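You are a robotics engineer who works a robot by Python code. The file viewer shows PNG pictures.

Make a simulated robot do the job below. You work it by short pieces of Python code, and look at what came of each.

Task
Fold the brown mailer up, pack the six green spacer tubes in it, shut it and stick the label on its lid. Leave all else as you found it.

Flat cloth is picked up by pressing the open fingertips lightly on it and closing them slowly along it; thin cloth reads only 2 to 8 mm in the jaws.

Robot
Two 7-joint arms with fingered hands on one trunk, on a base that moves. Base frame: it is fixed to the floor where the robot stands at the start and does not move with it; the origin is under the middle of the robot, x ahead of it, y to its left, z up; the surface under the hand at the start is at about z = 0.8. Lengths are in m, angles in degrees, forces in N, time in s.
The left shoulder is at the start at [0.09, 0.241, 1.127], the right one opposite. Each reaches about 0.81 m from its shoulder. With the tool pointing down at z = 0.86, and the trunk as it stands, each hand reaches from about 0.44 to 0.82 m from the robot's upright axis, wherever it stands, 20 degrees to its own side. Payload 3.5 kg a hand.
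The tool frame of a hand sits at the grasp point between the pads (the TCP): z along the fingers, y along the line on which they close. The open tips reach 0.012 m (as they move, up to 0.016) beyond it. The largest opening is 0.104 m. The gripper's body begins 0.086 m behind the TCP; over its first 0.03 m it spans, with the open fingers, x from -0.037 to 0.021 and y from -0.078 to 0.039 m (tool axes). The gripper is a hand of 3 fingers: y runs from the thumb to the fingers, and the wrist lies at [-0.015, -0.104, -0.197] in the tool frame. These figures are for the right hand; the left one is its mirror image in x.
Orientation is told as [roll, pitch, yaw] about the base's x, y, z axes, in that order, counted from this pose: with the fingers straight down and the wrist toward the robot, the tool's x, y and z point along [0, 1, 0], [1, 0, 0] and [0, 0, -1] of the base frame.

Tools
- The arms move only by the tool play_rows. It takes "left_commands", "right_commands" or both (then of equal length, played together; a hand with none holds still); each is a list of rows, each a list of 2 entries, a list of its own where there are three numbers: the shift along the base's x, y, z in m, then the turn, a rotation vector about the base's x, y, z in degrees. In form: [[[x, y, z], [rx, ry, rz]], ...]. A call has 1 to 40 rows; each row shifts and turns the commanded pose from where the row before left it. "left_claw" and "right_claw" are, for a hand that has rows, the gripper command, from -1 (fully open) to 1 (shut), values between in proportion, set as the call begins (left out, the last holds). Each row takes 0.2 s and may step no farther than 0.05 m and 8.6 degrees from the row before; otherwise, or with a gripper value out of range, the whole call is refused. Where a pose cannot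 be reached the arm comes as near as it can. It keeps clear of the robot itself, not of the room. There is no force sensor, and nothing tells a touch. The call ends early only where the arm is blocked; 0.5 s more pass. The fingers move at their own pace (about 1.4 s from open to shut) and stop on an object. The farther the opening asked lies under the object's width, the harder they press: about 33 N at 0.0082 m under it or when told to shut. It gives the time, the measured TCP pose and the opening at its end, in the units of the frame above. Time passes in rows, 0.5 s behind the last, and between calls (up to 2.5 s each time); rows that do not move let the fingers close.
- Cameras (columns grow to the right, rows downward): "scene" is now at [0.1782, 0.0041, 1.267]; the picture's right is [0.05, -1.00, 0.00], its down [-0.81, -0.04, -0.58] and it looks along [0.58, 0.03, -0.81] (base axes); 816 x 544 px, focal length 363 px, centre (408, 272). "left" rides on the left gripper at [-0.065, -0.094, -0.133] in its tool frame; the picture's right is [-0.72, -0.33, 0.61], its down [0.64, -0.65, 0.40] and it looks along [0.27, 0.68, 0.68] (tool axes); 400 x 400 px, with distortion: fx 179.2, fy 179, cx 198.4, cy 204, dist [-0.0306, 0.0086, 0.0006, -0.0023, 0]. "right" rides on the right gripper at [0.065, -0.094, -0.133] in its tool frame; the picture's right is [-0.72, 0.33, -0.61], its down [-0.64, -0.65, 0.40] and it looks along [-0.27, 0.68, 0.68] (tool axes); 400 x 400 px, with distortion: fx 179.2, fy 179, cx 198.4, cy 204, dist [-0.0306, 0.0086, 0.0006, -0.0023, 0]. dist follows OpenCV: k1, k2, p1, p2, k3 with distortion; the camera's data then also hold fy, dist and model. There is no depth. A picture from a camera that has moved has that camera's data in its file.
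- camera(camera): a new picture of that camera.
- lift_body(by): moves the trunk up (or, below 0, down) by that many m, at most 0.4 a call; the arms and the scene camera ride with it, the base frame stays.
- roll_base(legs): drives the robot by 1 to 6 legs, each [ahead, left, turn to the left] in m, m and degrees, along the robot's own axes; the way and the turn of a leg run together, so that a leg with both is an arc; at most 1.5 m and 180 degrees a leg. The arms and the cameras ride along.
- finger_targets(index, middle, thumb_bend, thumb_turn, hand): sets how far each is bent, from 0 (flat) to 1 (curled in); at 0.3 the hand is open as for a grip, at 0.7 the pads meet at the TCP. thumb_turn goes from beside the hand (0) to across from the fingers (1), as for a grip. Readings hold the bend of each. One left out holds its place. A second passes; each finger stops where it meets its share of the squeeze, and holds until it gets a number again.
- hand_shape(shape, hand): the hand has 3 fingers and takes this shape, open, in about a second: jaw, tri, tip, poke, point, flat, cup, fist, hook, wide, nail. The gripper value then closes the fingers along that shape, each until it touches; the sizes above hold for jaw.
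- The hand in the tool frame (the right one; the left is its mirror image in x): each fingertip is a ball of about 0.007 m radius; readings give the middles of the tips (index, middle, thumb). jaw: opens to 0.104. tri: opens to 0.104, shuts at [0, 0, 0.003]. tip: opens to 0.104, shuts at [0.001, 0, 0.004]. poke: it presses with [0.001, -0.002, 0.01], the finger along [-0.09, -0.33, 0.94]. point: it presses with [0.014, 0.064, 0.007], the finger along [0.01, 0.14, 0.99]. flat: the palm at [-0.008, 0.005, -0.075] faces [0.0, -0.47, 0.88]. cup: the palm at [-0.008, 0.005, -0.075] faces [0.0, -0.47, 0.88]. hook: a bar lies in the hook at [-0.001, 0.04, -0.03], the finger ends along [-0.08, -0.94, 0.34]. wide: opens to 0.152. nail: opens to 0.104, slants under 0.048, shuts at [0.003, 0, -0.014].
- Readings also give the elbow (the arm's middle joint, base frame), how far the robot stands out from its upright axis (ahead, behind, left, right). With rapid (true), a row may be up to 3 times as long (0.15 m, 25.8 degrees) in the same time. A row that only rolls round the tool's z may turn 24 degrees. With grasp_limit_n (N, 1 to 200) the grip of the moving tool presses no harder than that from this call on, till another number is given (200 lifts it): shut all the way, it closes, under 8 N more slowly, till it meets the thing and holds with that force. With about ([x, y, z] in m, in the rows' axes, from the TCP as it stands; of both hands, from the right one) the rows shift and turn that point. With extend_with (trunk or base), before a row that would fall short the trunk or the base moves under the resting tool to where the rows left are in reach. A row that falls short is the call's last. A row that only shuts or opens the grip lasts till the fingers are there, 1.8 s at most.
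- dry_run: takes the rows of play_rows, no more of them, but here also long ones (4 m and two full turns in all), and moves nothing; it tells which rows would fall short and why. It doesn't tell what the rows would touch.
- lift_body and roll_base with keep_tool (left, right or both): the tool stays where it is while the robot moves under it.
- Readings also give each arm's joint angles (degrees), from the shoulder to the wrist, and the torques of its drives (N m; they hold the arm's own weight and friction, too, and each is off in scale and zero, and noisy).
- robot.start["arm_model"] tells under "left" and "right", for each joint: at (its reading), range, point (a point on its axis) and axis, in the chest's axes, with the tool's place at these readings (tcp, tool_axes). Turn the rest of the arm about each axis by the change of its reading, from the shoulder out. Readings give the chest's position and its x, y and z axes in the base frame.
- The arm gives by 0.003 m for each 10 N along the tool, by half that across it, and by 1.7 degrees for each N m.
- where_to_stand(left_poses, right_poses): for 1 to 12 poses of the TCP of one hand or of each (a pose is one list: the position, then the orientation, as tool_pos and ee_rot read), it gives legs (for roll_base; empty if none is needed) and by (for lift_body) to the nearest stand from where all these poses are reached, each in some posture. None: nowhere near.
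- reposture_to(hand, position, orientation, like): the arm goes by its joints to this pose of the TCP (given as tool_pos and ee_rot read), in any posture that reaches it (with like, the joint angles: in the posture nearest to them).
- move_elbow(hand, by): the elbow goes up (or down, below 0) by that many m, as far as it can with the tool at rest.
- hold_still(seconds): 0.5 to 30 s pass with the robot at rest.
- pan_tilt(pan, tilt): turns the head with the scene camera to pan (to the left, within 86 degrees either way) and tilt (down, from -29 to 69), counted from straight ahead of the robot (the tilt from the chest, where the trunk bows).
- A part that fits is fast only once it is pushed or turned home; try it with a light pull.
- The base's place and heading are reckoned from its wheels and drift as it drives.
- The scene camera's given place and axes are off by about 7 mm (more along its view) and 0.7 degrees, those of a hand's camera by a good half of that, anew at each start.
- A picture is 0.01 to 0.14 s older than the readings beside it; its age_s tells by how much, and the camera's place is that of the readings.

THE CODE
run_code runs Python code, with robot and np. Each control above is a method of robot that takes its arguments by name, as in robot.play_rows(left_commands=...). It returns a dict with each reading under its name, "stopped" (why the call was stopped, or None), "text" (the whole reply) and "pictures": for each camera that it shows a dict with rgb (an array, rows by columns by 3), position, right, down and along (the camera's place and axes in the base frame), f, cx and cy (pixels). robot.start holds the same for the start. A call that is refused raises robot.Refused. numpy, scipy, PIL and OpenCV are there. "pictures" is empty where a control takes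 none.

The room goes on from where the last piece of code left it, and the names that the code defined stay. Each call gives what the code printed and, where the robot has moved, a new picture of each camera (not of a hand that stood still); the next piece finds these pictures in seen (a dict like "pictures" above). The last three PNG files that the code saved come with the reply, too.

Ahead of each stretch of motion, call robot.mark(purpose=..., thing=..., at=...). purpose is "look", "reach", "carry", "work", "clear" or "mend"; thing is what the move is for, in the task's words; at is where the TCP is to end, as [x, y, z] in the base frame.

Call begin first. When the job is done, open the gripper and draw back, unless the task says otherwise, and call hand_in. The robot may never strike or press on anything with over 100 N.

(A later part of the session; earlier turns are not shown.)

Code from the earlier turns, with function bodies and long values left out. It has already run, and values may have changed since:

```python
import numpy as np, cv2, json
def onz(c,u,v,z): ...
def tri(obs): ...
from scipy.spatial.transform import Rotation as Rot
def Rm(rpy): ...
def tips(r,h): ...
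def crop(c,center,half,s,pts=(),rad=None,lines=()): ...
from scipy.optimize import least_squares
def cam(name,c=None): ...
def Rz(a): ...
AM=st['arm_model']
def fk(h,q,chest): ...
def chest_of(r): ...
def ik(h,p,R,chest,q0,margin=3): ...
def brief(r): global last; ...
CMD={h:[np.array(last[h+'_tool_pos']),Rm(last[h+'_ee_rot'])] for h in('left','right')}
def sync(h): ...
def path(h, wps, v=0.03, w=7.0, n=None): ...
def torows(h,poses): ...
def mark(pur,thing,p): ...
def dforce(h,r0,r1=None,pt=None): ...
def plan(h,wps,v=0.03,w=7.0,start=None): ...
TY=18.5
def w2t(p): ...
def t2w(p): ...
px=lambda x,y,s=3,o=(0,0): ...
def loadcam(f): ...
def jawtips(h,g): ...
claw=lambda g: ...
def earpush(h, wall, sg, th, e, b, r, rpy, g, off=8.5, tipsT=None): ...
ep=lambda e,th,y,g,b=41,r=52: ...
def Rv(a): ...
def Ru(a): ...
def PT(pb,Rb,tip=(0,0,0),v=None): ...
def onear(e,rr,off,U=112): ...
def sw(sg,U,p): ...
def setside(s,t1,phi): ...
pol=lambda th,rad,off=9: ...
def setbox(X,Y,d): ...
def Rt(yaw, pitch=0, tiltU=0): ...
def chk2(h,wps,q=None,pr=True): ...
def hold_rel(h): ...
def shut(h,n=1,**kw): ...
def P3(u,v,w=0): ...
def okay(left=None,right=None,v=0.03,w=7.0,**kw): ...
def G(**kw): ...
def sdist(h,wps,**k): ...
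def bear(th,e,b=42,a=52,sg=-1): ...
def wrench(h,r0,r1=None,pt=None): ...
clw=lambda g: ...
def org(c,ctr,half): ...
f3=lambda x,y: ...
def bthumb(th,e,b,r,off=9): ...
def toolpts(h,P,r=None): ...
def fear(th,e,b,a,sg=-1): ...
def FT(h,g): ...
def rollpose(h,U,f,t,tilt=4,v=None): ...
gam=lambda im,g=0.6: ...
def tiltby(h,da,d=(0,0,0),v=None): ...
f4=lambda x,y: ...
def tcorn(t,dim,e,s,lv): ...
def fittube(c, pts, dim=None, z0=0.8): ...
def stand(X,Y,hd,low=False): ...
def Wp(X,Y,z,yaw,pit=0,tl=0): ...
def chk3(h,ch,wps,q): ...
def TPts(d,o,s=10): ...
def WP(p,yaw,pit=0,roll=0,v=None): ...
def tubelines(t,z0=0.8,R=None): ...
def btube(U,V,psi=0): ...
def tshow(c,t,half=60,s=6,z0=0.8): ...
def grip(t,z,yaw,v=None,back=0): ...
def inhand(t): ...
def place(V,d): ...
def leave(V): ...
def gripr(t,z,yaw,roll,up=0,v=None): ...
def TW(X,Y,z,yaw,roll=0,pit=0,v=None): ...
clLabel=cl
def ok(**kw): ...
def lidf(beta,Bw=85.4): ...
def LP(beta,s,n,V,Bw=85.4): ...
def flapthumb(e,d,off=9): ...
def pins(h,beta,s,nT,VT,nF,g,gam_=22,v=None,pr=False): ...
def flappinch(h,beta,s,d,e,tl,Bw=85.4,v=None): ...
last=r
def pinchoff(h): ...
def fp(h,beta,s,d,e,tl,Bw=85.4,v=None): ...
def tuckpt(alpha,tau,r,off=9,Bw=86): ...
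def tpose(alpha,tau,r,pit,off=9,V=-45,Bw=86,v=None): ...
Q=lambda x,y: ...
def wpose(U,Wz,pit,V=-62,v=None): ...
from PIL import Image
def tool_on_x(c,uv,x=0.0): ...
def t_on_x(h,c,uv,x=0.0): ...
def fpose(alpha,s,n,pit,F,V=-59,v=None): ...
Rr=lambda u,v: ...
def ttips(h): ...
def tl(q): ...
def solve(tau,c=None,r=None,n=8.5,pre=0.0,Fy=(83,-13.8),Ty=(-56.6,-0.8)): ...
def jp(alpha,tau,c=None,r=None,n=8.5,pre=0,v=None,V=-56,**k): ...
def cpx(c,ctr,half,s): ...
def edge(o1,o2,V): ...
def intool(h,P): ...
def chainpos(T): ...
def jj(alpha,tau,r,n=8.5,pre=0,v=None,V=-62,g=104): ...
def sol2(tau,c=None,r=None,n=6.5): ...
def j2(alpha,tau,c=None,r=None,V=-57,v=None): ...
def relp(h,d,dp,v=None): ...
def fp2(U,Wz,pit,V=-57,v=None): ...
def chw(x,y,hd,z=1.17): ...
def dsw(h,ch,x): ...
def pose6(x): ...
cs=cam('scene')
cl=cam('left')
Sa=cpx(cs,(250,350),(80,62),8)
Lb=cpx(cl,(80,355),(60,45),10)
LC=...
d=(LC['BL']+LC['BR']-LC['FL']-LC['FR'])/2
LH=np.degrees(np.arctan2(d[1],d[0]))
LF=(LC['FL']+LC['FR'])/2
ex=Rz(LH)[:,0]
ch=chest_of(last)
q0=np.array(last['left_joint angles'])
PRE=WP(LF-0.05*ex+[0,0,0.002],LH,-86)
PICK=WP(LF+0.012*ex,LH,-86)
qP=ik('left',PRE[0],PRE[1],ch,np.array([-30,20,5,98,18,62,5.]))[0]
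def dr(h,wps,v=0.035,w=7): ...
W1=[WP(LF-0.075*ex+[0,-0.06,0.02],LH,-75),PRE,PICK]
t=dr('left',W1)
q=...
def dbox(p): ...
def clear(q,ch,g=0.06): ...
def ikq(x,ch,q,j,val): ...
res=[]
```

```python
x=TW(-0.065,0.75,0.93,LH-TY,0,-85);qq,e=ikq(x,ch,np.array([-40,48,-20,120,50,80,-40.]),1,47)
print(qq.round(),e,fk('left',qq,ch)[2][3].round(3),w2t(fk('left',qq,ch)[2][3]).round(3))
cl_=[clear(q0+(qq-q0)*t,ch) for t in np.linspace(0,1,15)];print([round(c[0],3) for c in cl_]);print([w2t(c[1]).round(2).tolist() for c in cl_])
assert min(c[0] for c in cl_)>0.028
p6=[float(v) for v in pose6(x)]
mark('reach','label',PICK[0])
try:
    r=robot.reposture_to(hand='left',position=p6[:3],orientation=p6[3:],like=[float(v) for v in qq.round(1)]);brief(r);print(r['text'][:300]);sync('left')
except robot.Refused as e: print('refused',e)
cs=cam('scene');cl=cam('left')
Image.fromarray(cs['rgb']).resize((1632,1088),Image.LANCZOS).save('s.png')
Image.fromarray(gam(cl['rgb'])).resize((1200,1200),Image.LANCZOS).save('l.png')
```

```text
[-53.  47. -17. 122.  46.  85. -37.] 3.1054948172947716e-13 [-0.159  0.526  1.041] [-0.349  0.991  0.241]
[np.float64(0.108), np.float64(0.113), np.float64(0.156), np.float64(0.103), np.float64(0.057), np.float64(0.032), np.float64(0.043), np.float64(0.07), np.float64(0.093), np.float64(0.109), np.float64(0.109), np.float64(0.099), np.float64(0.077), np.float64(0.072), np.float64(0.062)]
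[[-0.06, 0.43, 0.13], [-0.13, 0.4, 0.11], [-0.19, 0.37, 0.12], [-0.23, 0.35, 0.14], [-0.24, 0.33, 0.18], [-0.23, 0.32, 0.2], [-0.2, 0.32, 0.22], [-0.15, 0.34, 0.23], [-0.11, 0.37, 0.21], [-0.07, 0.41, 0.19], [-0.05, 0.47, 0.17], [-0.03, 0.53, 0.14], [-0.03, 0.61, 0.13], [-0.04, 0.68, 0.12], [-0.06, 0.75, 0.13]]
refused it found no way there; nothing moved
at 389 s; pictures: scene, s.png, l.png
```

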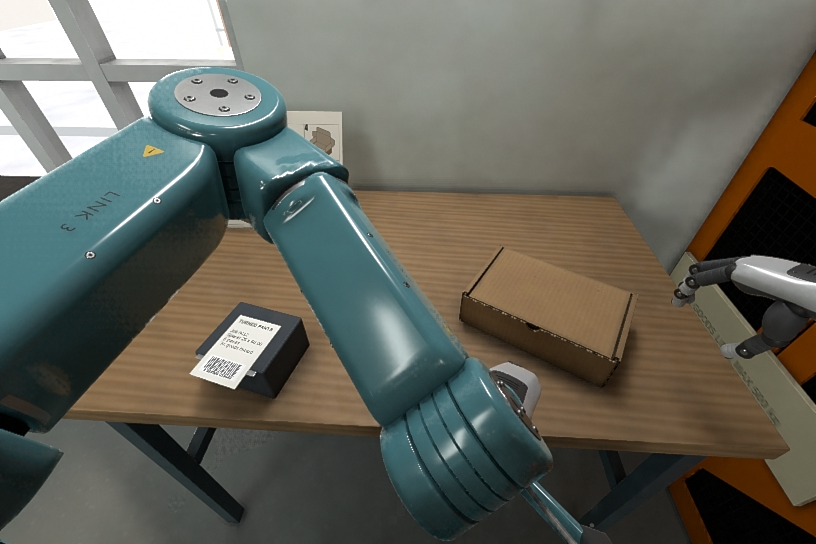

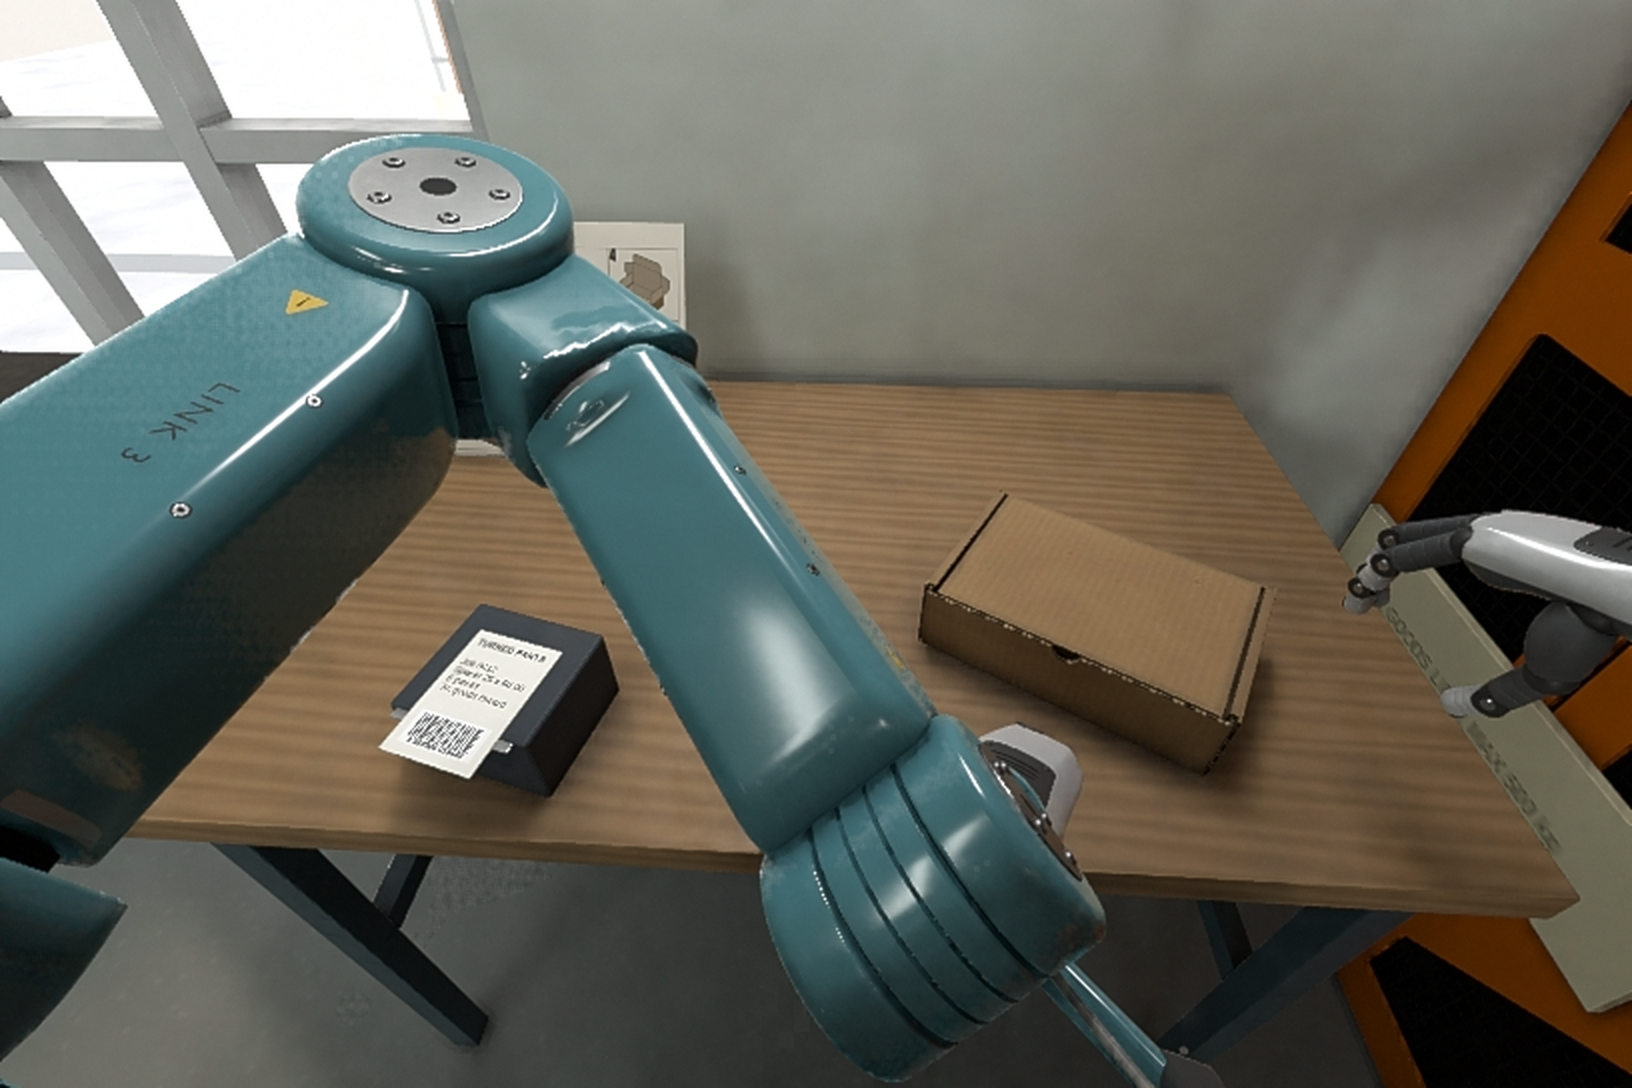

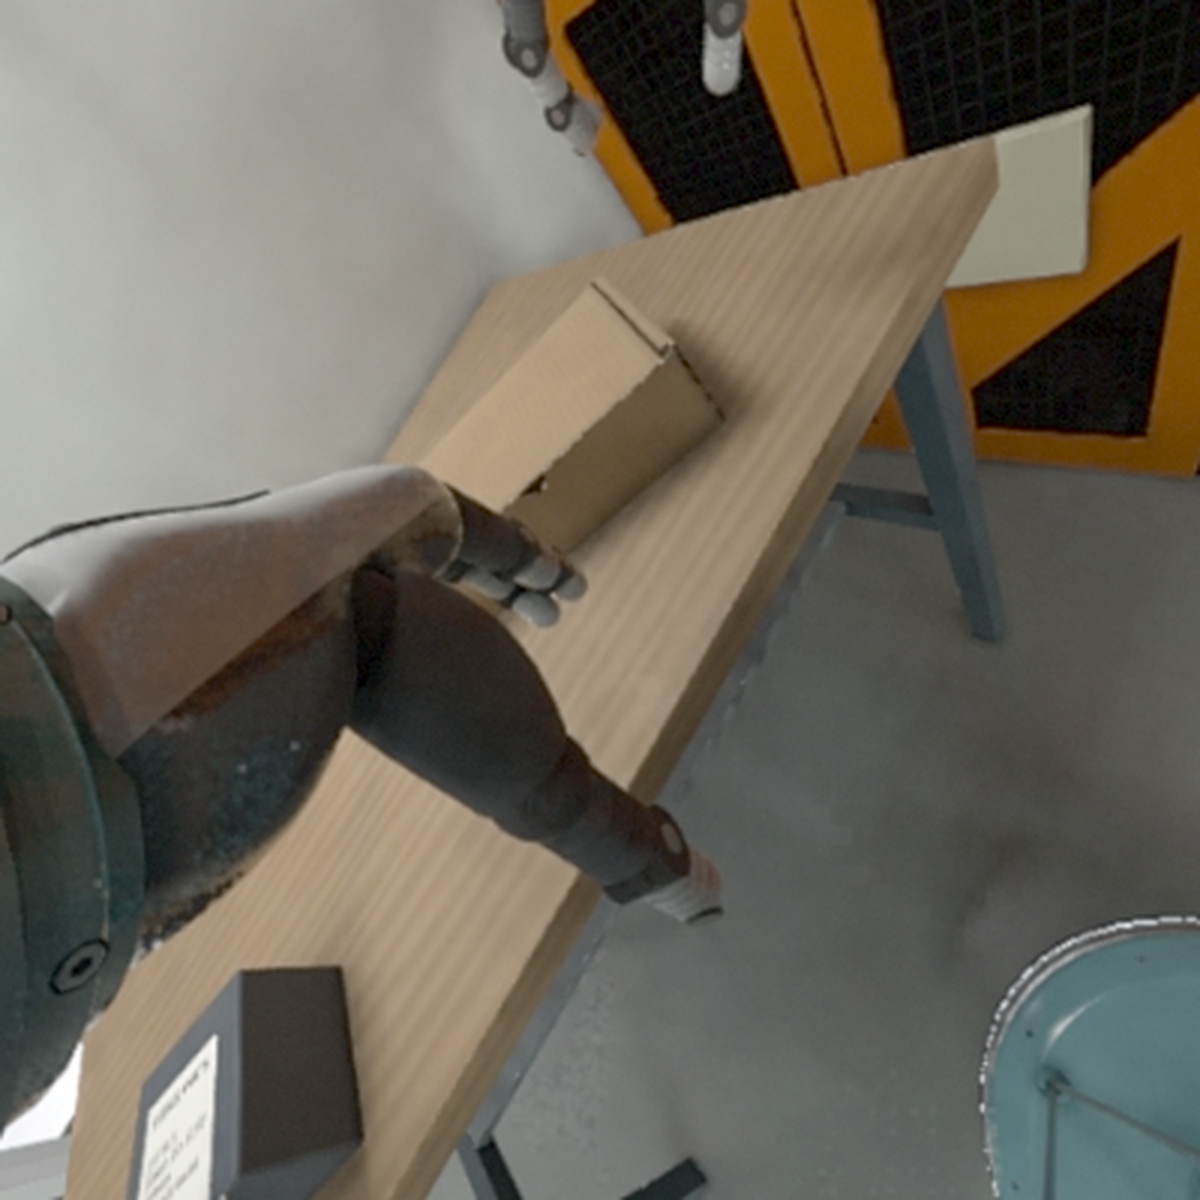

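```python
WO=np.array([0.015,-0.104,-0.197])
def wp_w(w,pit,yaw,v=None):
    R=Rm([0,pit,yaw]);x=(np.array(w)-R@WO,R);return x if v is None else x+(v,)
PRE=WP(LF-0.045*ex+[0,0,0.003],LH,-86);PICK=WP(LF+0.008*ex+[0,0,0.001],LH,-86)
cands={'a':[wp_w((0.19,0.16,1.02),-32,-8),wp_w((0.13,0.27,0.92),-62,-8),wp_w((0.02,0.38,0.84),-80,-3),PRE],
'b':[wp_w((0.20,0.15,1.03),-30,-8),wp_w((0.16,0.25,0.93),-58,-12),wp_w((0.06,0.36,0.85),-75,-15),wp_w((-0.01,0.43,0.80),-82,-3),PRE]}
for k,Wk in cands.items():
    print(k,dr('left',Wk+[PICK])['text'][:330])
    q=q0.copy()
    for p,R in plan('left',Wk+[PICK],0.035,7):
        q,e=ik('left',p,R,ch,q,margin=1);pts=fk('left',q,ch)[2];print('  ',p.round(2),q.round(),round(e,1),pts[3].round(2),round(clear(q,ch,0.025)[0],3))
```

```text
a every row is in reach
left fingertips at the last pose, as now bent (base frame): [[0.264, 0.461, 0.93], [0.264, 0.478, 0.931], [0.253, 0.466, 0.813]]
   [0.31 0.09 0.92] [ 107.   13. -110.  138.   43.  -94.  122.] 0.0 [0.31 0.35 1.2 ] 0.109
   [0.33 0.1  0.92] [ 107.   14. -116.  139.   33.  -96.  125.] 0.0 [0.31 0.36 1.19] 0.106
   [0.35 0.11 0.92] [ 106.   14. -122.  139.   23.  -99.  127.] 0.0 [0.31 0.36 1.19] 0.097
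   [0.37 0.11 0.91] [ 105.   13. -128.  137.   13. -101.  129.] 0.0 [0.31 0.36 1.18] 0.087
   [0.38 0.13 0.91] [ 104.   13. -134.  137.    3. -105.  132.] 0.0 [0.31 0.36 1.17] 0.083
   [0.37 0.15 0.91] [ 102.   13. -142.  139.   -7. -114.  135.] 0.0 [0.31 0.36 1.16] 0.083
   [0.36 0.18 0.91] [  89.   27. -137.  139.  -32. -114.  117.] 0.0 [0.28 0.43 1.09] 0.084
   [0.36 0.2  0.92] [  83.   33. -139.  138.  -48. -114.  114.] 0.0 [0.26 0.46 1.07] 0.084
   [0.35 0.22 0.92] [  80.   38. -142.  135.  -61. -114.  114.] 0.0 [0.24 0.48 1.06] 0.077
   [0.33 0.25 0.92] [  74.   44. -142.  134.  -73. -114.  112.] 0.0 [0.21 0.51 1.05] 0.078
   [0.3  0.28 0.91] [  67.   50. -142.  133.  -83. -114.  112.] 0.0 [0.18 0.53 1.04] 0.08
   [0.28 0.3  0.91] [  61.   55. -140.  130.  -93. -114.  114.] 0.0 [0.15 0.55 1.03] 0.078
   [0.26 0.33 0.91] [  52.   61. -134.  126. -101. -114.  117.] 0.0 [0.11 0.56 1.03] 0.068
   [0.23 0.35 0.91] [  39.   66. -124.  122. -108. -114.  121.] 0.0 [0.07 0.58 1.03] 0.048
   [0.22 0.38 0.9 ] [  25.   69. -109.  117. -110. -114.  127.] 0.0 [0.04 0.58 1.04] 0.028
   [0.22 0.41 0.89] [   8.   70.  -90.  111. -111. -114.  134.] 0.0 [0.01 0.59 1.04] 0.028
   [0.21 0.45 0.88] [  -8.   69.  -71.  105. -111. -114.  141.] 0.0 [-0.02  0.58  1.04] 0.029
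   [0.22 0.46 0.87] [  -6.   69.  -70.  102. -109. -114.  145.] 0.0 [-0.01  0.58  1.03] 0.014
   [0.26 0.47 0.87] [  -2.   68.  -68.  101. -106. -109.  146.] 0.0 [-0.    0.58  1.03] -0.012
b every row is in reach
left fingertips at the last pose, as now bent (base frame): [[0.264, 0.461, 0.93], [0.264, 0.478, 0.931], [0.254, 0.466, 0.812]]
   [0.31 0.09 0.92] [ 107.   13. -110.  137.   44.  -94.  122.] 0.0 [0.31 0.35 1.2 ] 0.109
   [0.33 0.09 0.92] [ 107.   14. -115.  138.   34.  -96.  124.] 0.0 [0.31 0.36 1.19] 0.107
   [0.36 0.1  0.92] [ 107.   14. -121.  137.   24.  -97.  126.] 0.0 [0.31 0.36 1.19] 0.097
   [0.38 0.11 0.91] [ 106.   13. -126.  135.   14.  -99.  128.] 0.0 [0.31 0.36 1.18] 0.089
   [0.38 0.12 0.91] [ 104.   14. -133.  136.    4. -103.  131.] 0.0 [0.31 0.36 1.17] 0.086
   [0.38 0.14 0.91] [ 103.   14. -140.  137.   -7. -109.  133.] 0.0 [0.31 0.37 1.16] 0.084
   [0.38 0.16 0.91] [  99.   17. -145.  137.  -21. -114.  131.] 0.0 [0.31 0.38 1.14] 0.082
   [0.38 0.18 0.91] [  92.   25. -146.  135.  -38. -114.  125.] 0.0 [0.29 0.42 1.11] 0.081
   [0.36 0.2  0.91] [  86.   32. -146.  133.  -54. -113.  120.] 0.0 [0.26 0.46 1.08] 0.079
   [0.34 0.22 0.91] [  79.   40. -146.  133.  -68. -111.  117.] 0.0 [0.23 0.49 1.06] 0.07
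   [0.31 0.25 0.91] [  73.   46. -146.  131.  -81. -110.  117.] 0.0 [0.2  0.52 1.05] 0.07
   [0.29 0.27 0.9 ] [  67.   52. -146.  128.  -91. -110.  119.] 0.0 [0.17 0.54 1.04] 0.068
   [0.26 0.29 0.9 ] [  62.   55. -146.  124.  -99. -112.  121.] 0.0 [0.15 0.55 1.04] 0.067
   [0.25 0.32 0.89] [  55.   60. -141.  120. -104. -114.  124.] 0.0 [0.12 0.56 1.03] 0.064
   [0.23 0.35 0.89] [  42.   65. -129.  116. -108. -114.  127.] 0.0 [0.08 0.57 1.03] 0.047
   [0.21 0.38 0.88] [  24.   68. -111.  112. -111. -114.  132.] 0.0 [0.04 0.58 1.03] 0.033
   [0.2  0.41 0.88] [   5.   70.  -89.  108. -113. -114.  137.] 0.0 [0.   0.58 1.03] 0.036
   [0.2  0.45 0.88] [  -9.   69.  -71.  104. -112. -114.  142.] 0.0 [-0.02  0.58  1.04] 0.031
   [0.22 0.46 0.87] [  -7.   69.  -69.  102. -109. -113.  145.] 0.0 [-0.01  0.58  1.03] 0.014
   [0.26 0.47 0.87] [  -3.   68.  -67.  101. -106. -109.  146.] 0.0 [-0.    0.58  1.03] -0.012
at 389 s; pictures: scene
```

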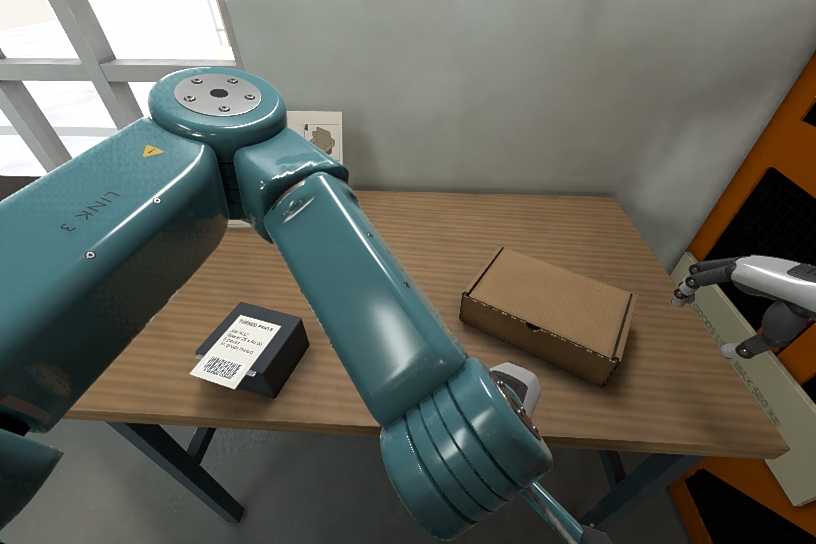

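```python
mark('reach','label',PICK[0])
G(left=cands['b'],v=0.035,w=7,left_claw=clw(32))
print(ttips('left'))
cs=cam('scene');cl=cam('left')
pts=[LC[k] for k in ('BL','BR','FR','FL')]
ln=[(pts[i],pts[(i+1)%4]) for i in range(4)]
Image.fromarray(crop(cs,(225,370),(100,80),6,lines=ln)).save('s.png')
Image.fromarray(gam(crop(cl,(200,200),(200,200),3,lines=ln))).save('l.png')
```

```text
t 393.4 stopped None
  left pos [0.2036, 0.4599, 0.8752] box [-461.8  328.8   72.2] rot [-0.2, -85.9, 4.5] w 0.0306 wide [0.58, 0.58, 0.58, 1.0] q [-9.0, 69.1, -70.1, 102.5, -110.8, -115.6, 143.7] elb [-0.0207, 0.5855, 1.0367]
  right pos [0.5088, -0.1235, 0.9727] box [ -49.1 -184.2  169.7] rot [-0.1, -15.0, 44.7] w 0.0573 jaw [0.48, 0.48, 0.48, 1.0] q [135.5, 45.0, -147.7, 103.5, -30.9, 6.8, 138.8] elb [0.2056, -0.3703, 1.2809]
  err left [ 0.1 -1.6  0.2] [-0.   0.1 -0.3]
[[ -6.5  23.3   4.2]
 [ 10.8  23.1   4.1]
 [  0.1 -23.1   3.4]]
at 393 s; pictures: scene, left, s.png, l.png
```

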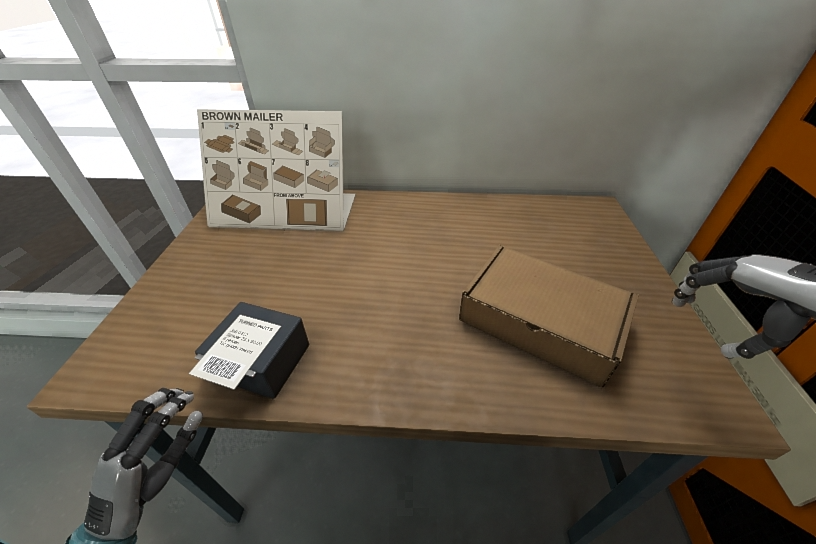

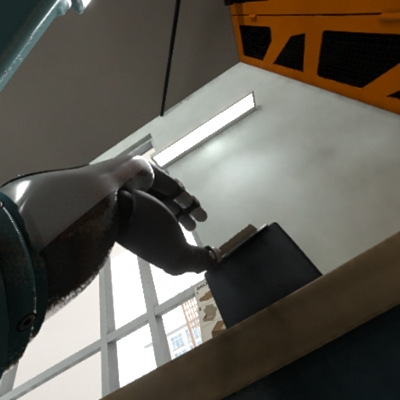

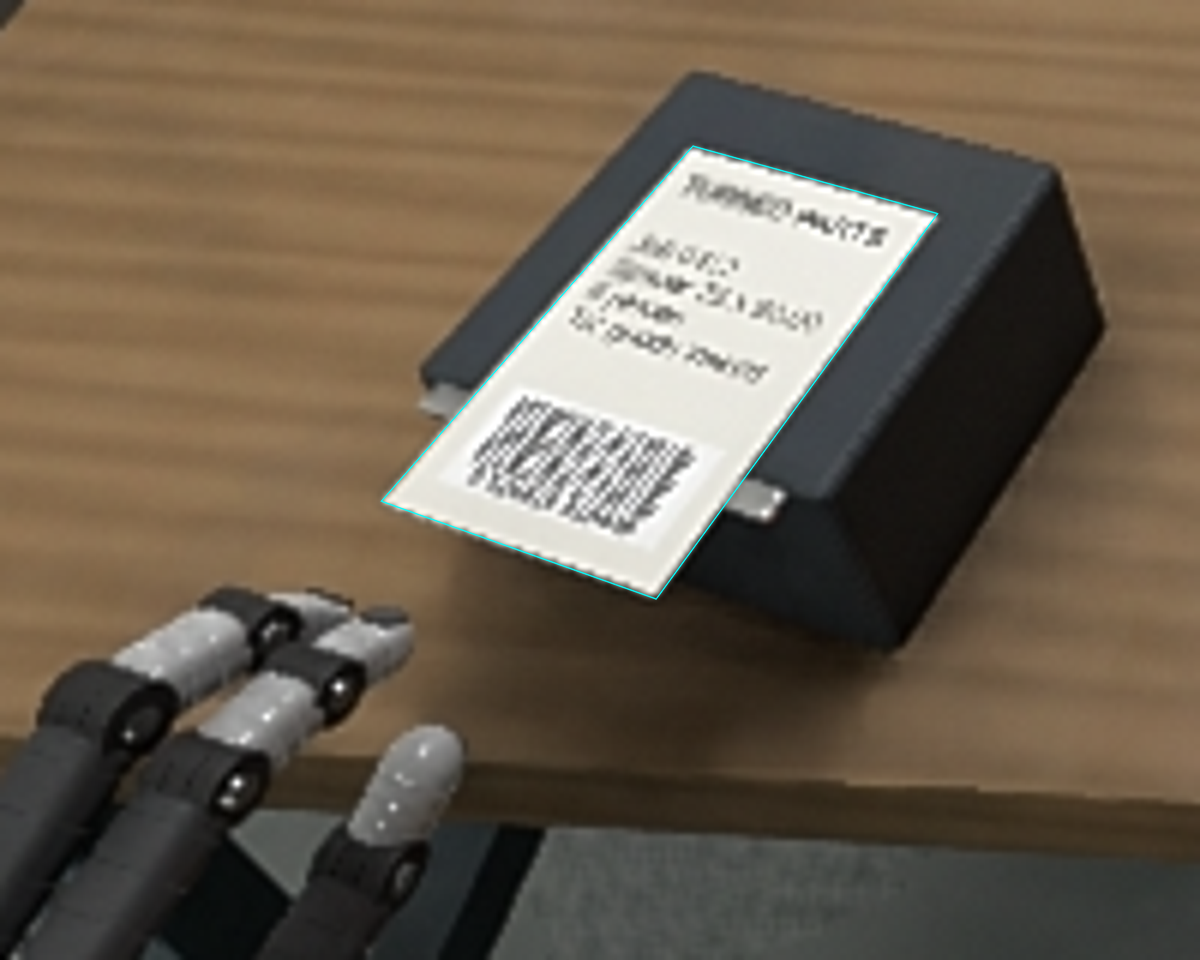

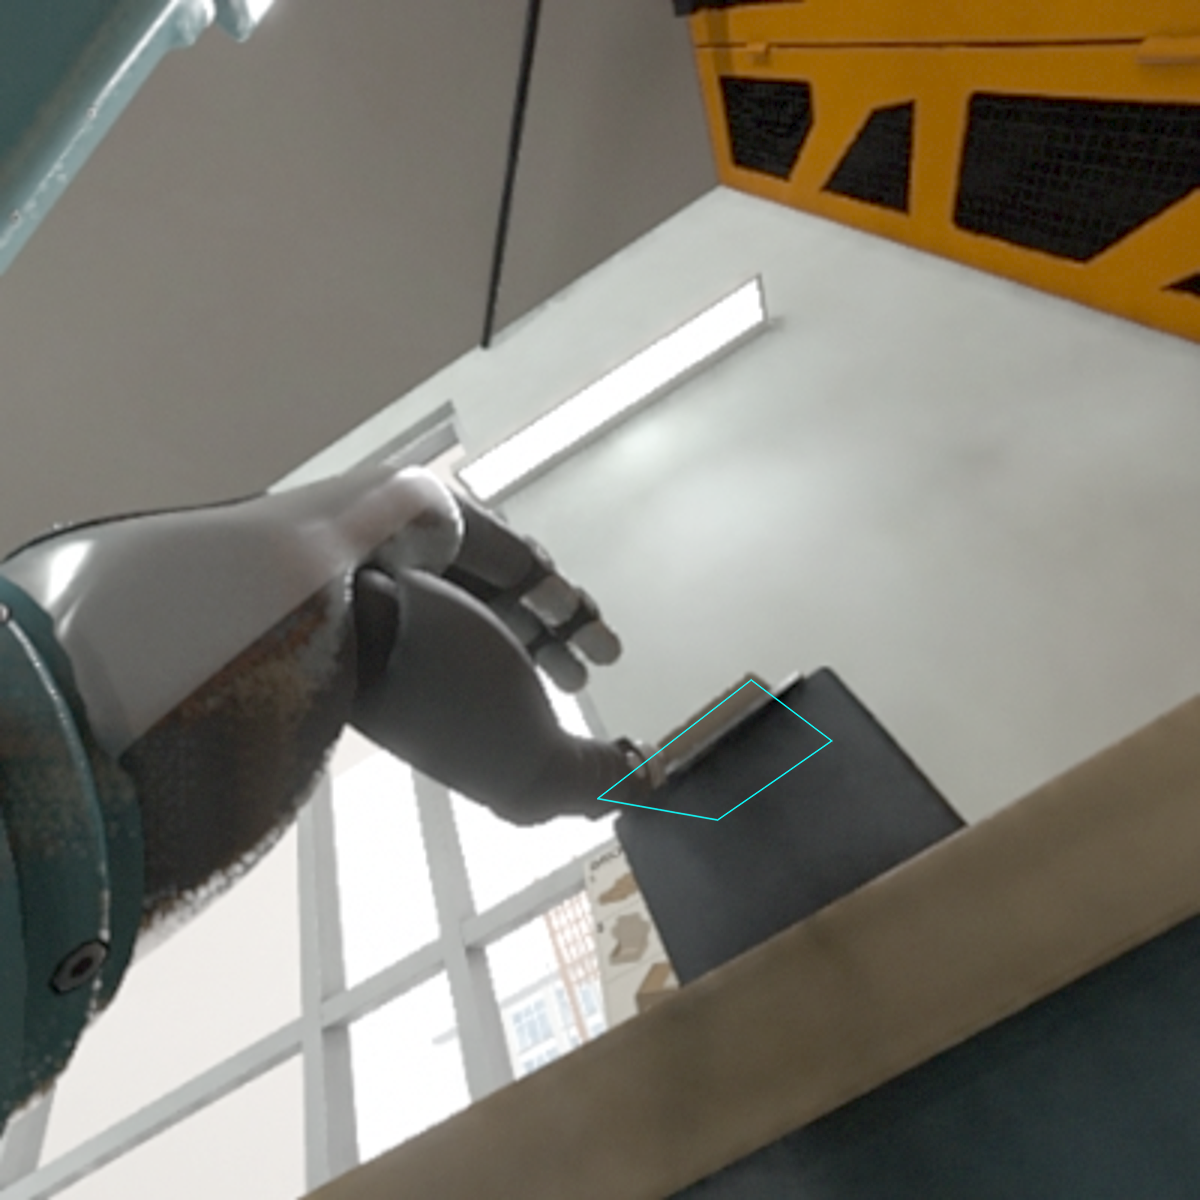

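```python
a=crop(cl,(240,240),(50,40),12,pts=list(tips(last,'left')),rad=0.007)
Image.fromarray(gam(a)).save('l.png')
b=crop(cs,(205,395),(60,45),10,pts=list(tips(last,'left')),rad=0.007)
Image.fromarray(b).save('s.png')
Image.fromarray(np.array(Image.fromarray(clLabel['rgb']).crop((150,0,330,110)).resize((1440,880),Image.BICUBIC))).save('c.png')
```

```text
at 393 s; pictures: l.png, s.png, c.png
```

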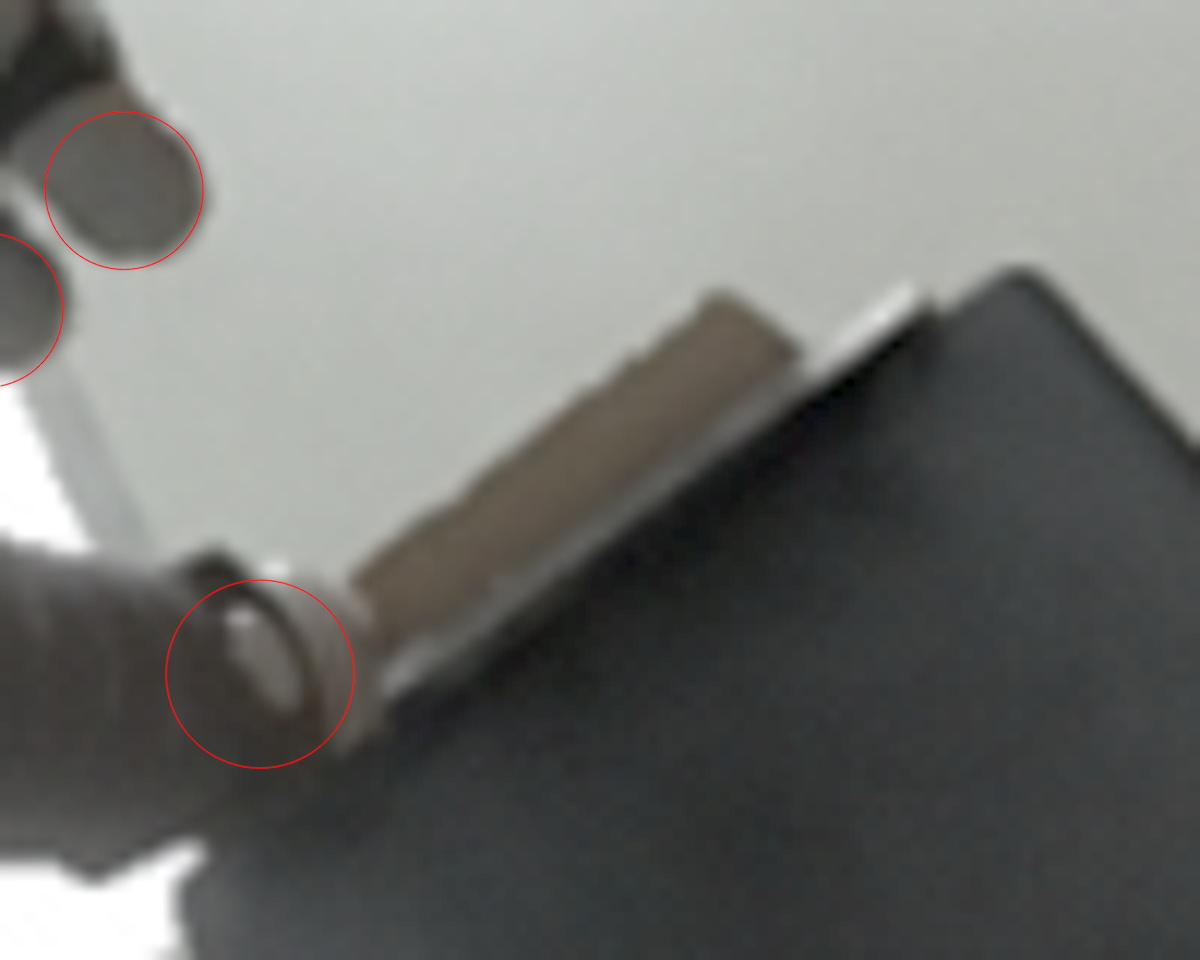

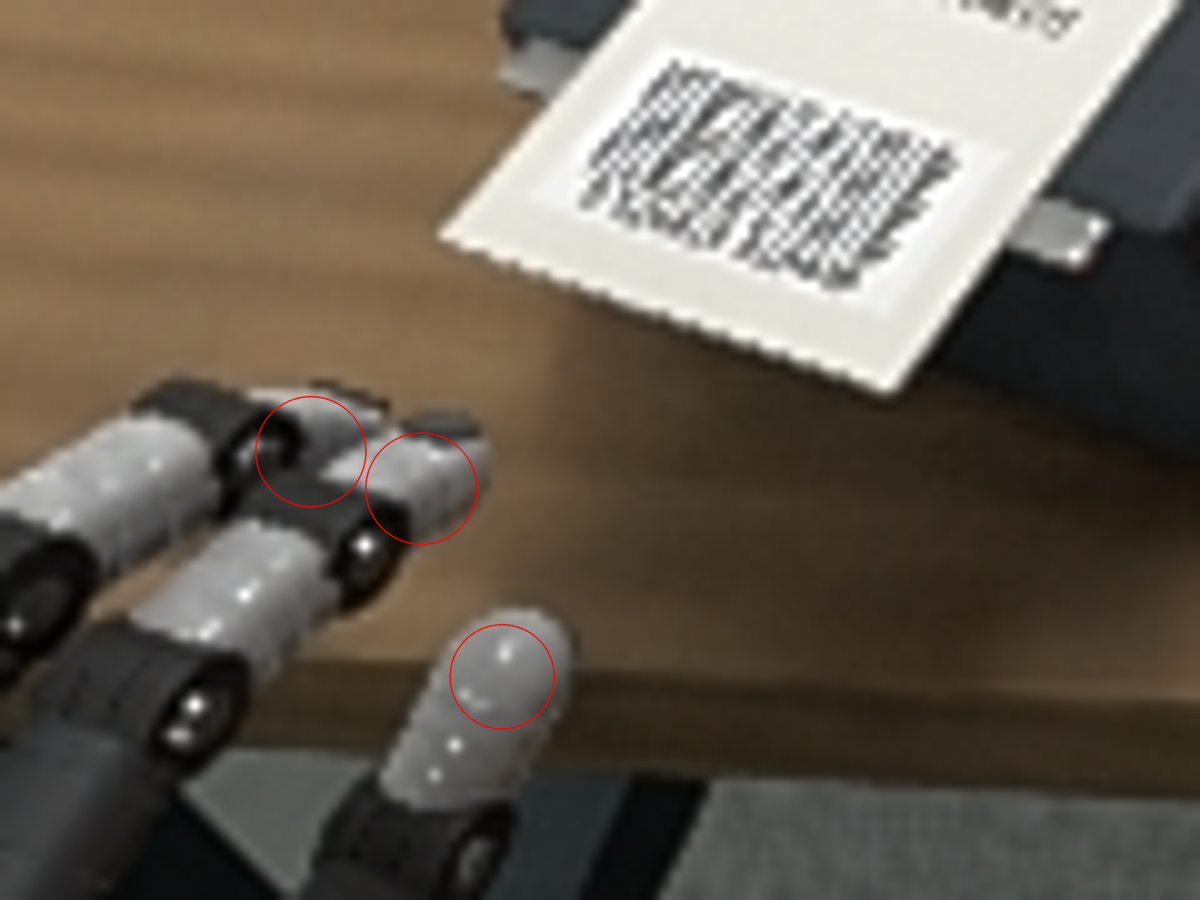

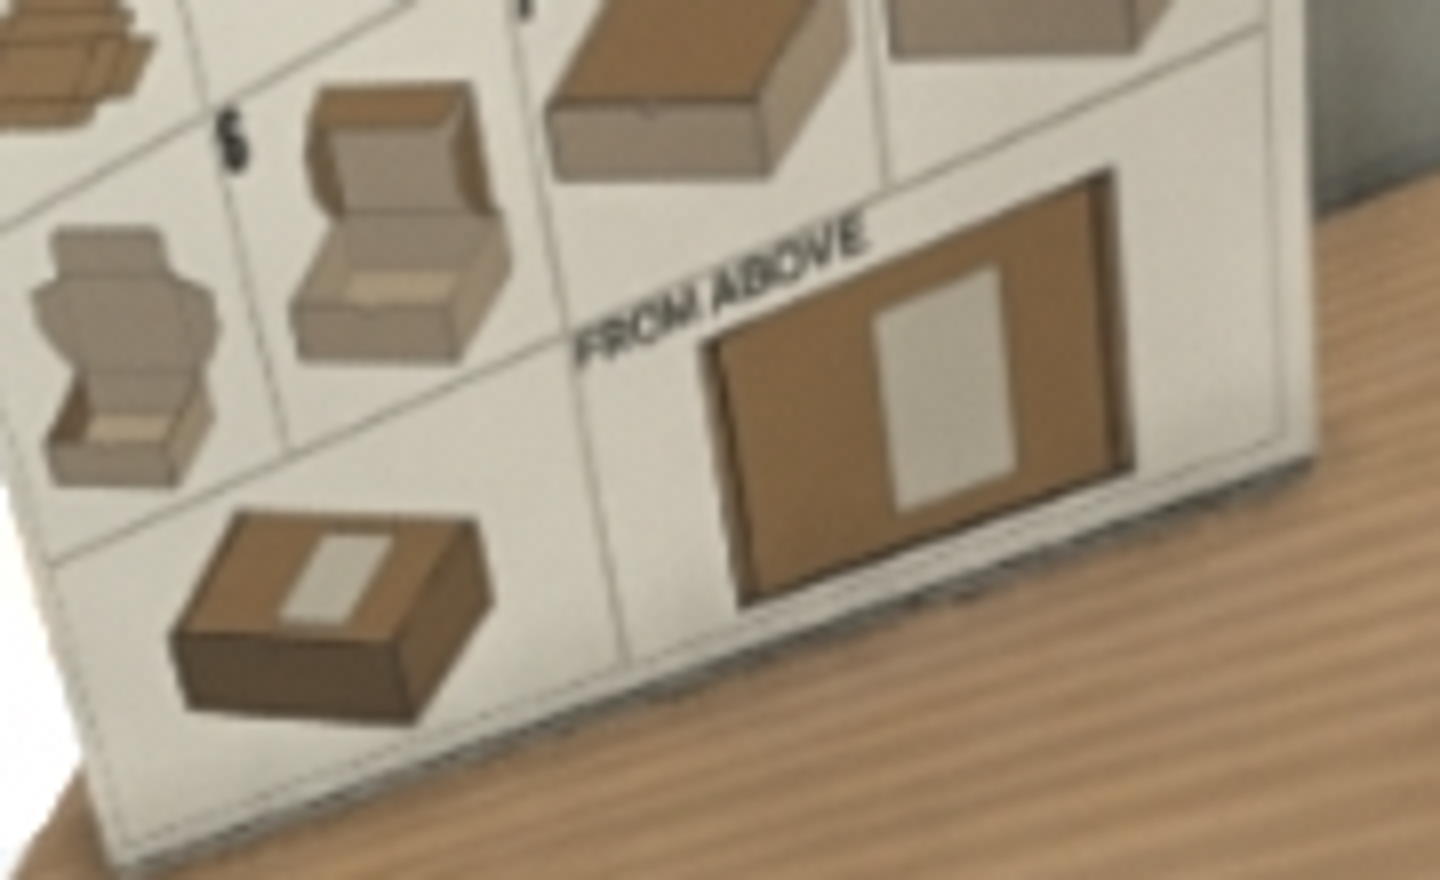

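```python
La=cpx(cl,(240,240),(50,40),12);Sb=cpx(cs,(205,395),(60,45),10)
bias=Sb(518,662)-Sb(502,677);print('scene bias px',bias)
for nm,a,b in [('FR',Sb(891,399),La(720,287)),('barR',Sb(1078,262),La(915,283))]:
    for bb in (0,1):
        p,e=tri([(cs,*(a-bb*bias)),(cl,*b)]);print(nm,bb,p.round(4),e)
for quad,lab in [([(742,607),(1135,470),(1112,167),(700,345)],[(897,515),(1017,470),(997,264),(871,316)]),([(172,635),(392,640),(478,520),(238,512)],[(280,617),(347,622),(392,537),(322,532)])]:
    Hm=cv2.getPerspectiveTransform(np.float32(quad),np.float32([(-80,125),(-80,-125),(80,-125),(80,125)]))
    q=cv2.perspectiveTransform(np.float32([lab]),Hm)[0];print(q.round(),q.mean(0).round(1))
```

```text
scene bias px [ 1.6 -1.5]
FR 0 [0.2498 0.4245 0.8743] [array([0.1, 0. ]), array([-0.1,  0. ])]
FR 1 [0.2476 0.4246 0.8737] [array([0.6, 0.1]), array([-0.7,  0.1])]
barR 0 [0.2762 0.4145 0.8745] [array([0.3, 0.1]), array([-0.4,  0. ])]
barR 1 [0.2738 0.4147 0.8739] [array([0.8, 0.2]), array([-0.9,  0.1])]
[[-58.  17.]
 [-57. -58.]
 [ 56. -58.]
 [ 57.  17.]] [ -0.5 -20.6]
[[-51.  18.]
 [-56. -60.]
 [ 56. -48.]
 [ 60.  28.]] [  2.1 -15.6]
at 393 s; pictures: none, as the robot has not moved
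```

```python
LH=4.5;ex=Rz(LH)[:,0];ey=Rz(LH)[:,1]
LF=np.array([0.2488,0.4245,0.8742])+0.0385*ey
PICK=WP(LF+0.008*ex+[0,0.001,0.0003],LH,-88)
mark('reach','label',PICK[0])
G(left=[WP(LF-0.008*ex+[0,0.001,0.0005],LH,-87.5,v=0.018),PICK+(0.008,)],left_claw=clw(20))
cs=cam('scene');cl=cam('left')
Image.fromarray(crop(cs,(225,370),(70,60),8,pts=list(tips(last,'left')),rad=0.007)).save('s.png')
Image.fromarray(gam(crop(cl,(230,230),(70,60),8,pts=list(tips(last,'left')),rad=0.007))).save('l.png')
```

```text
t 394.7 stopped None
  left pos [0.2539, 0.4656, 0.8723] box [-413.6  344.2   69.3] rot [0.1, -87.9, 4.2] w 0.0185 wide [0.63, 0.62, 0.63, 1.0] q [-8.7, 65.9, -59.5, 98.8, -109.5, -107.2, 148.0] elb [-0.018, 0.5756, 1.0222]
  right pos [0.5088, -0.1235, 0.9727] box [ -49.1 -184.2  169.7] rot [-0.2, -15.0, 44.7] w 0.0573 jaw [0.48, 0.48, 0.48, 1.0] q [135.0, 44.9, -147.5, 103.3, -31.0, 6.8, 138.6] elb [0.2069, -0.3727, 1.279]
  err left [-0.1  1.1 -2.2] [-0.   0.1 -0.2]
at 395 s; pictures: scene, left, s.png, l.png
```

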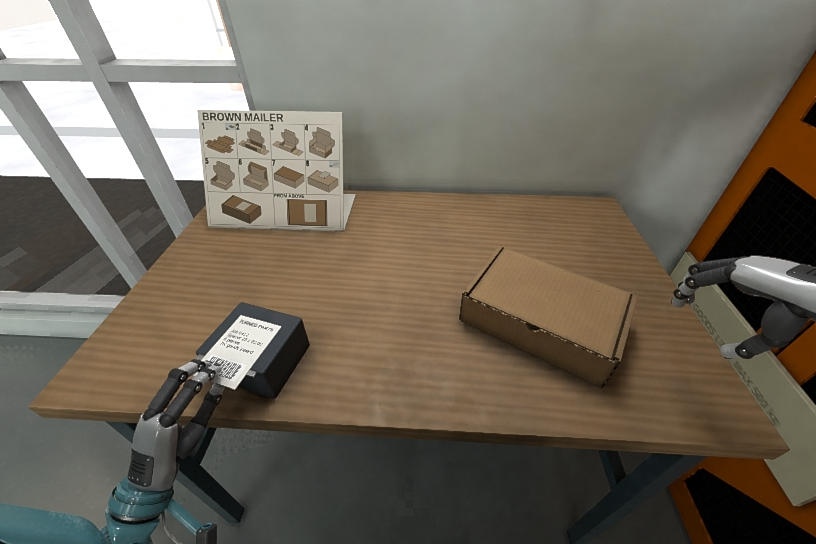

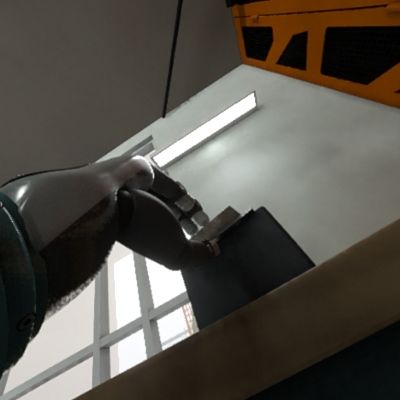

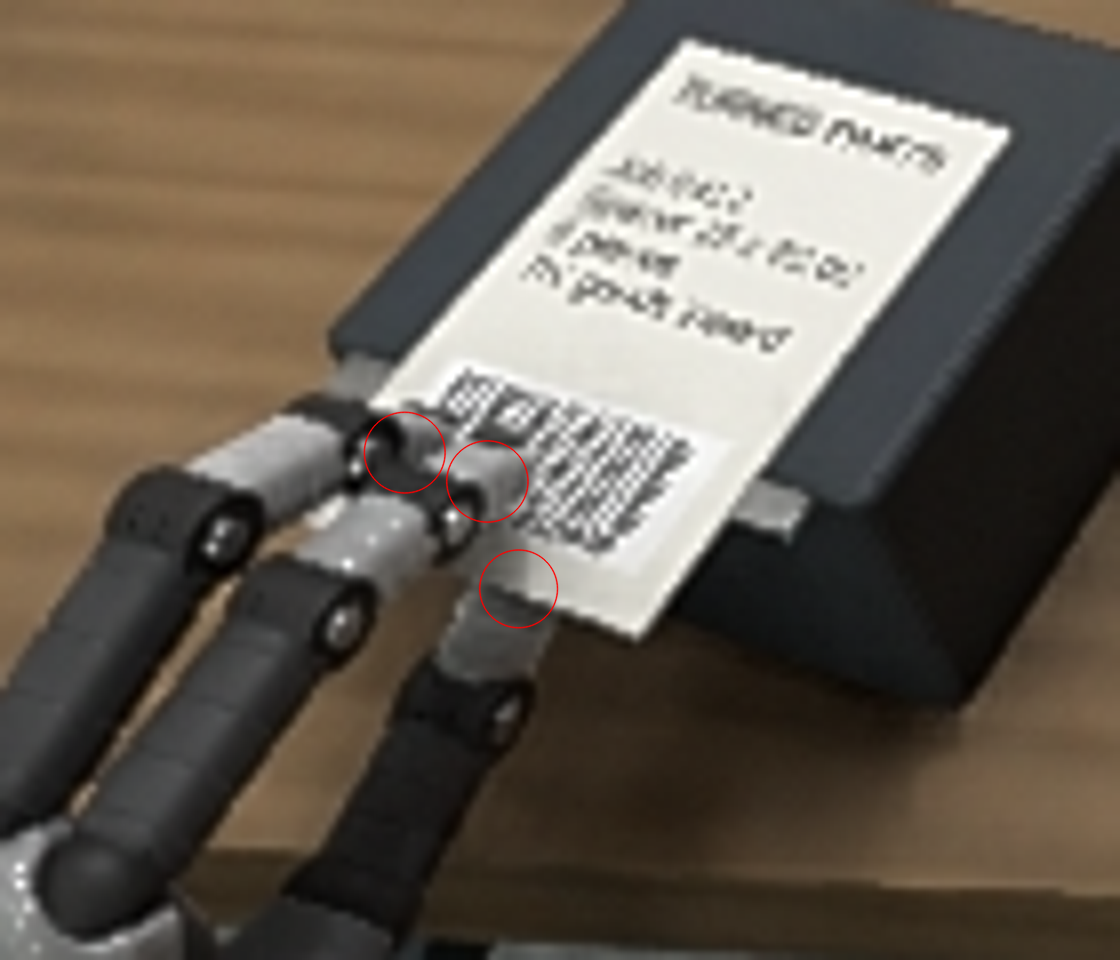

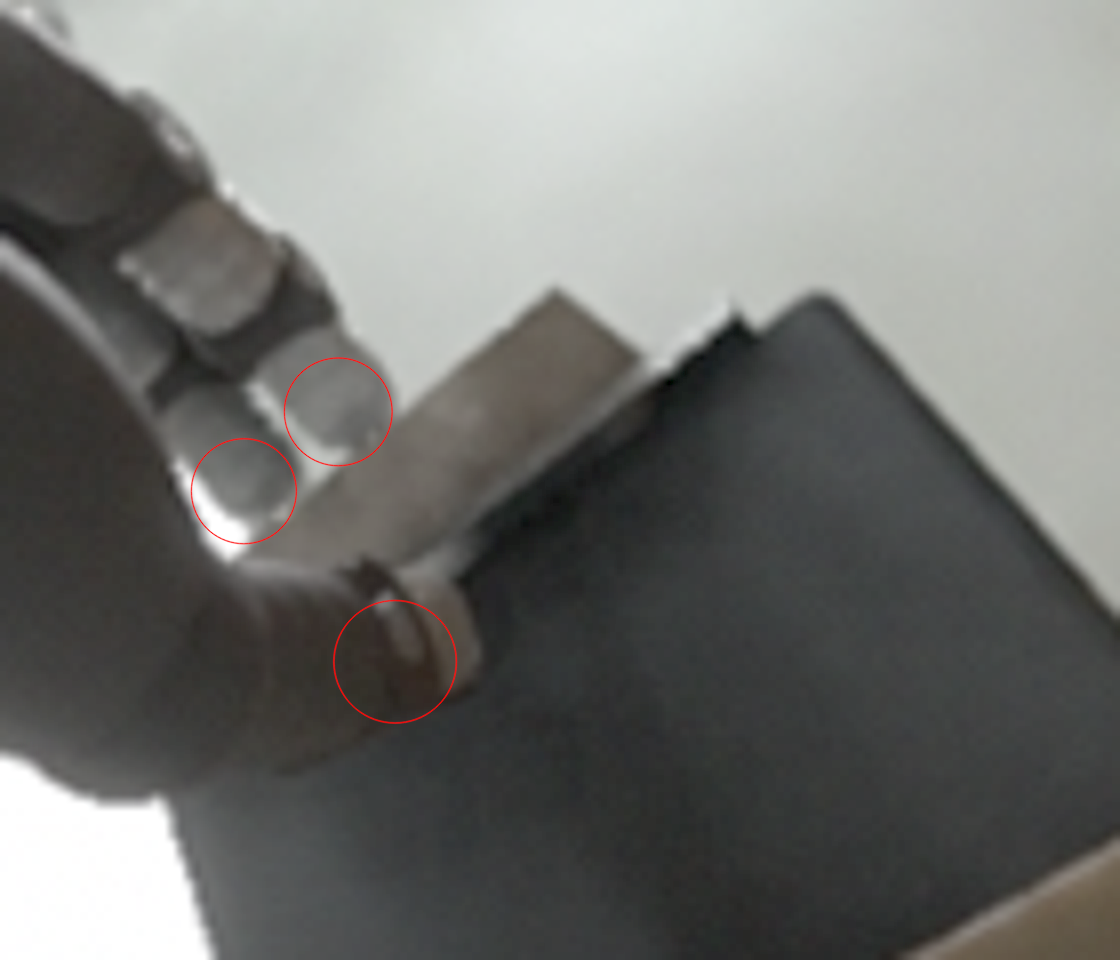

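```python
La=cpx(cl,(230,230),(70,60),8);Sb=cpx(cs,(225,370),(70,60),8)
p,e=tri([(cs,*Sb(640,642)),(cl,*La(558,286))]);print(p.round(4),e,intool('left',p))
dz=p[2]-last['left_tool_pos'][2]+0.0005;print(dz);dz=float(np.clip(dz,0,0.004))
rP0=last
G(left=[(CMD['left'][0]+[0,0,dz],CMD['left'][1],0.004),(CMD['left'][0]+[0,0,dz+1e-4],CMD['left'][1],0.00003)],left_claw=1,grasp_limit_n=15)
print(ttips('left'),dforce('left',rP0))
cs=cam('scene');cl=cam('left')
Image.fromarray(crop(cs,(235,360),(80,65),7,lines=ln)).save('s.png')
Image.fromarray(gam(crop(cl,(230,230),(70,60),8))).save('l.png')
```

```text
[0.2498 0.424  0.874 ] [array([0.3, 0. ]), array([-0.4,  0. ])] [-41.1   1.4  -7.2]
0.002185093868488252
t 396.0 stopped None
  left pos [0.2543, 0.4658, 0.8766] box [-413.2  344.5   73.6] rot [1.1, -88.0, 3.2] w 0.0 wide [0.7, 0.7, 0.7, 1.0] q [-8.9, 66.3, -59.5, 99.5, -109.4, -107.3, 147.6] elb [-0.0155, 0.5743, 1.0236]
  right pos [0.509, -0.1237, 0.9725] box [ -48.9 -184.3  169.5] rot [-0.1, -15.0, 44.7] w 0.0573 jaw [0.48, 0.48, 0.48, 1.0] q [135.0, 44.9, -147.5, 103.3, -31.0, 6.8, 138.6] elb [0.2069, -0.3727, 1.279]
  err left [ 0.3  1.4 -0.2] [ 0.   0.  -0.2]
[[-6.2  4.1  4.4]
 [11.4  5.4  4.2]
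 [ 0.2 -8.1  3.1]] [-0.8 -0.6 -0.8]
at 396 s; pictures: scene, left, s.png, l.png
```

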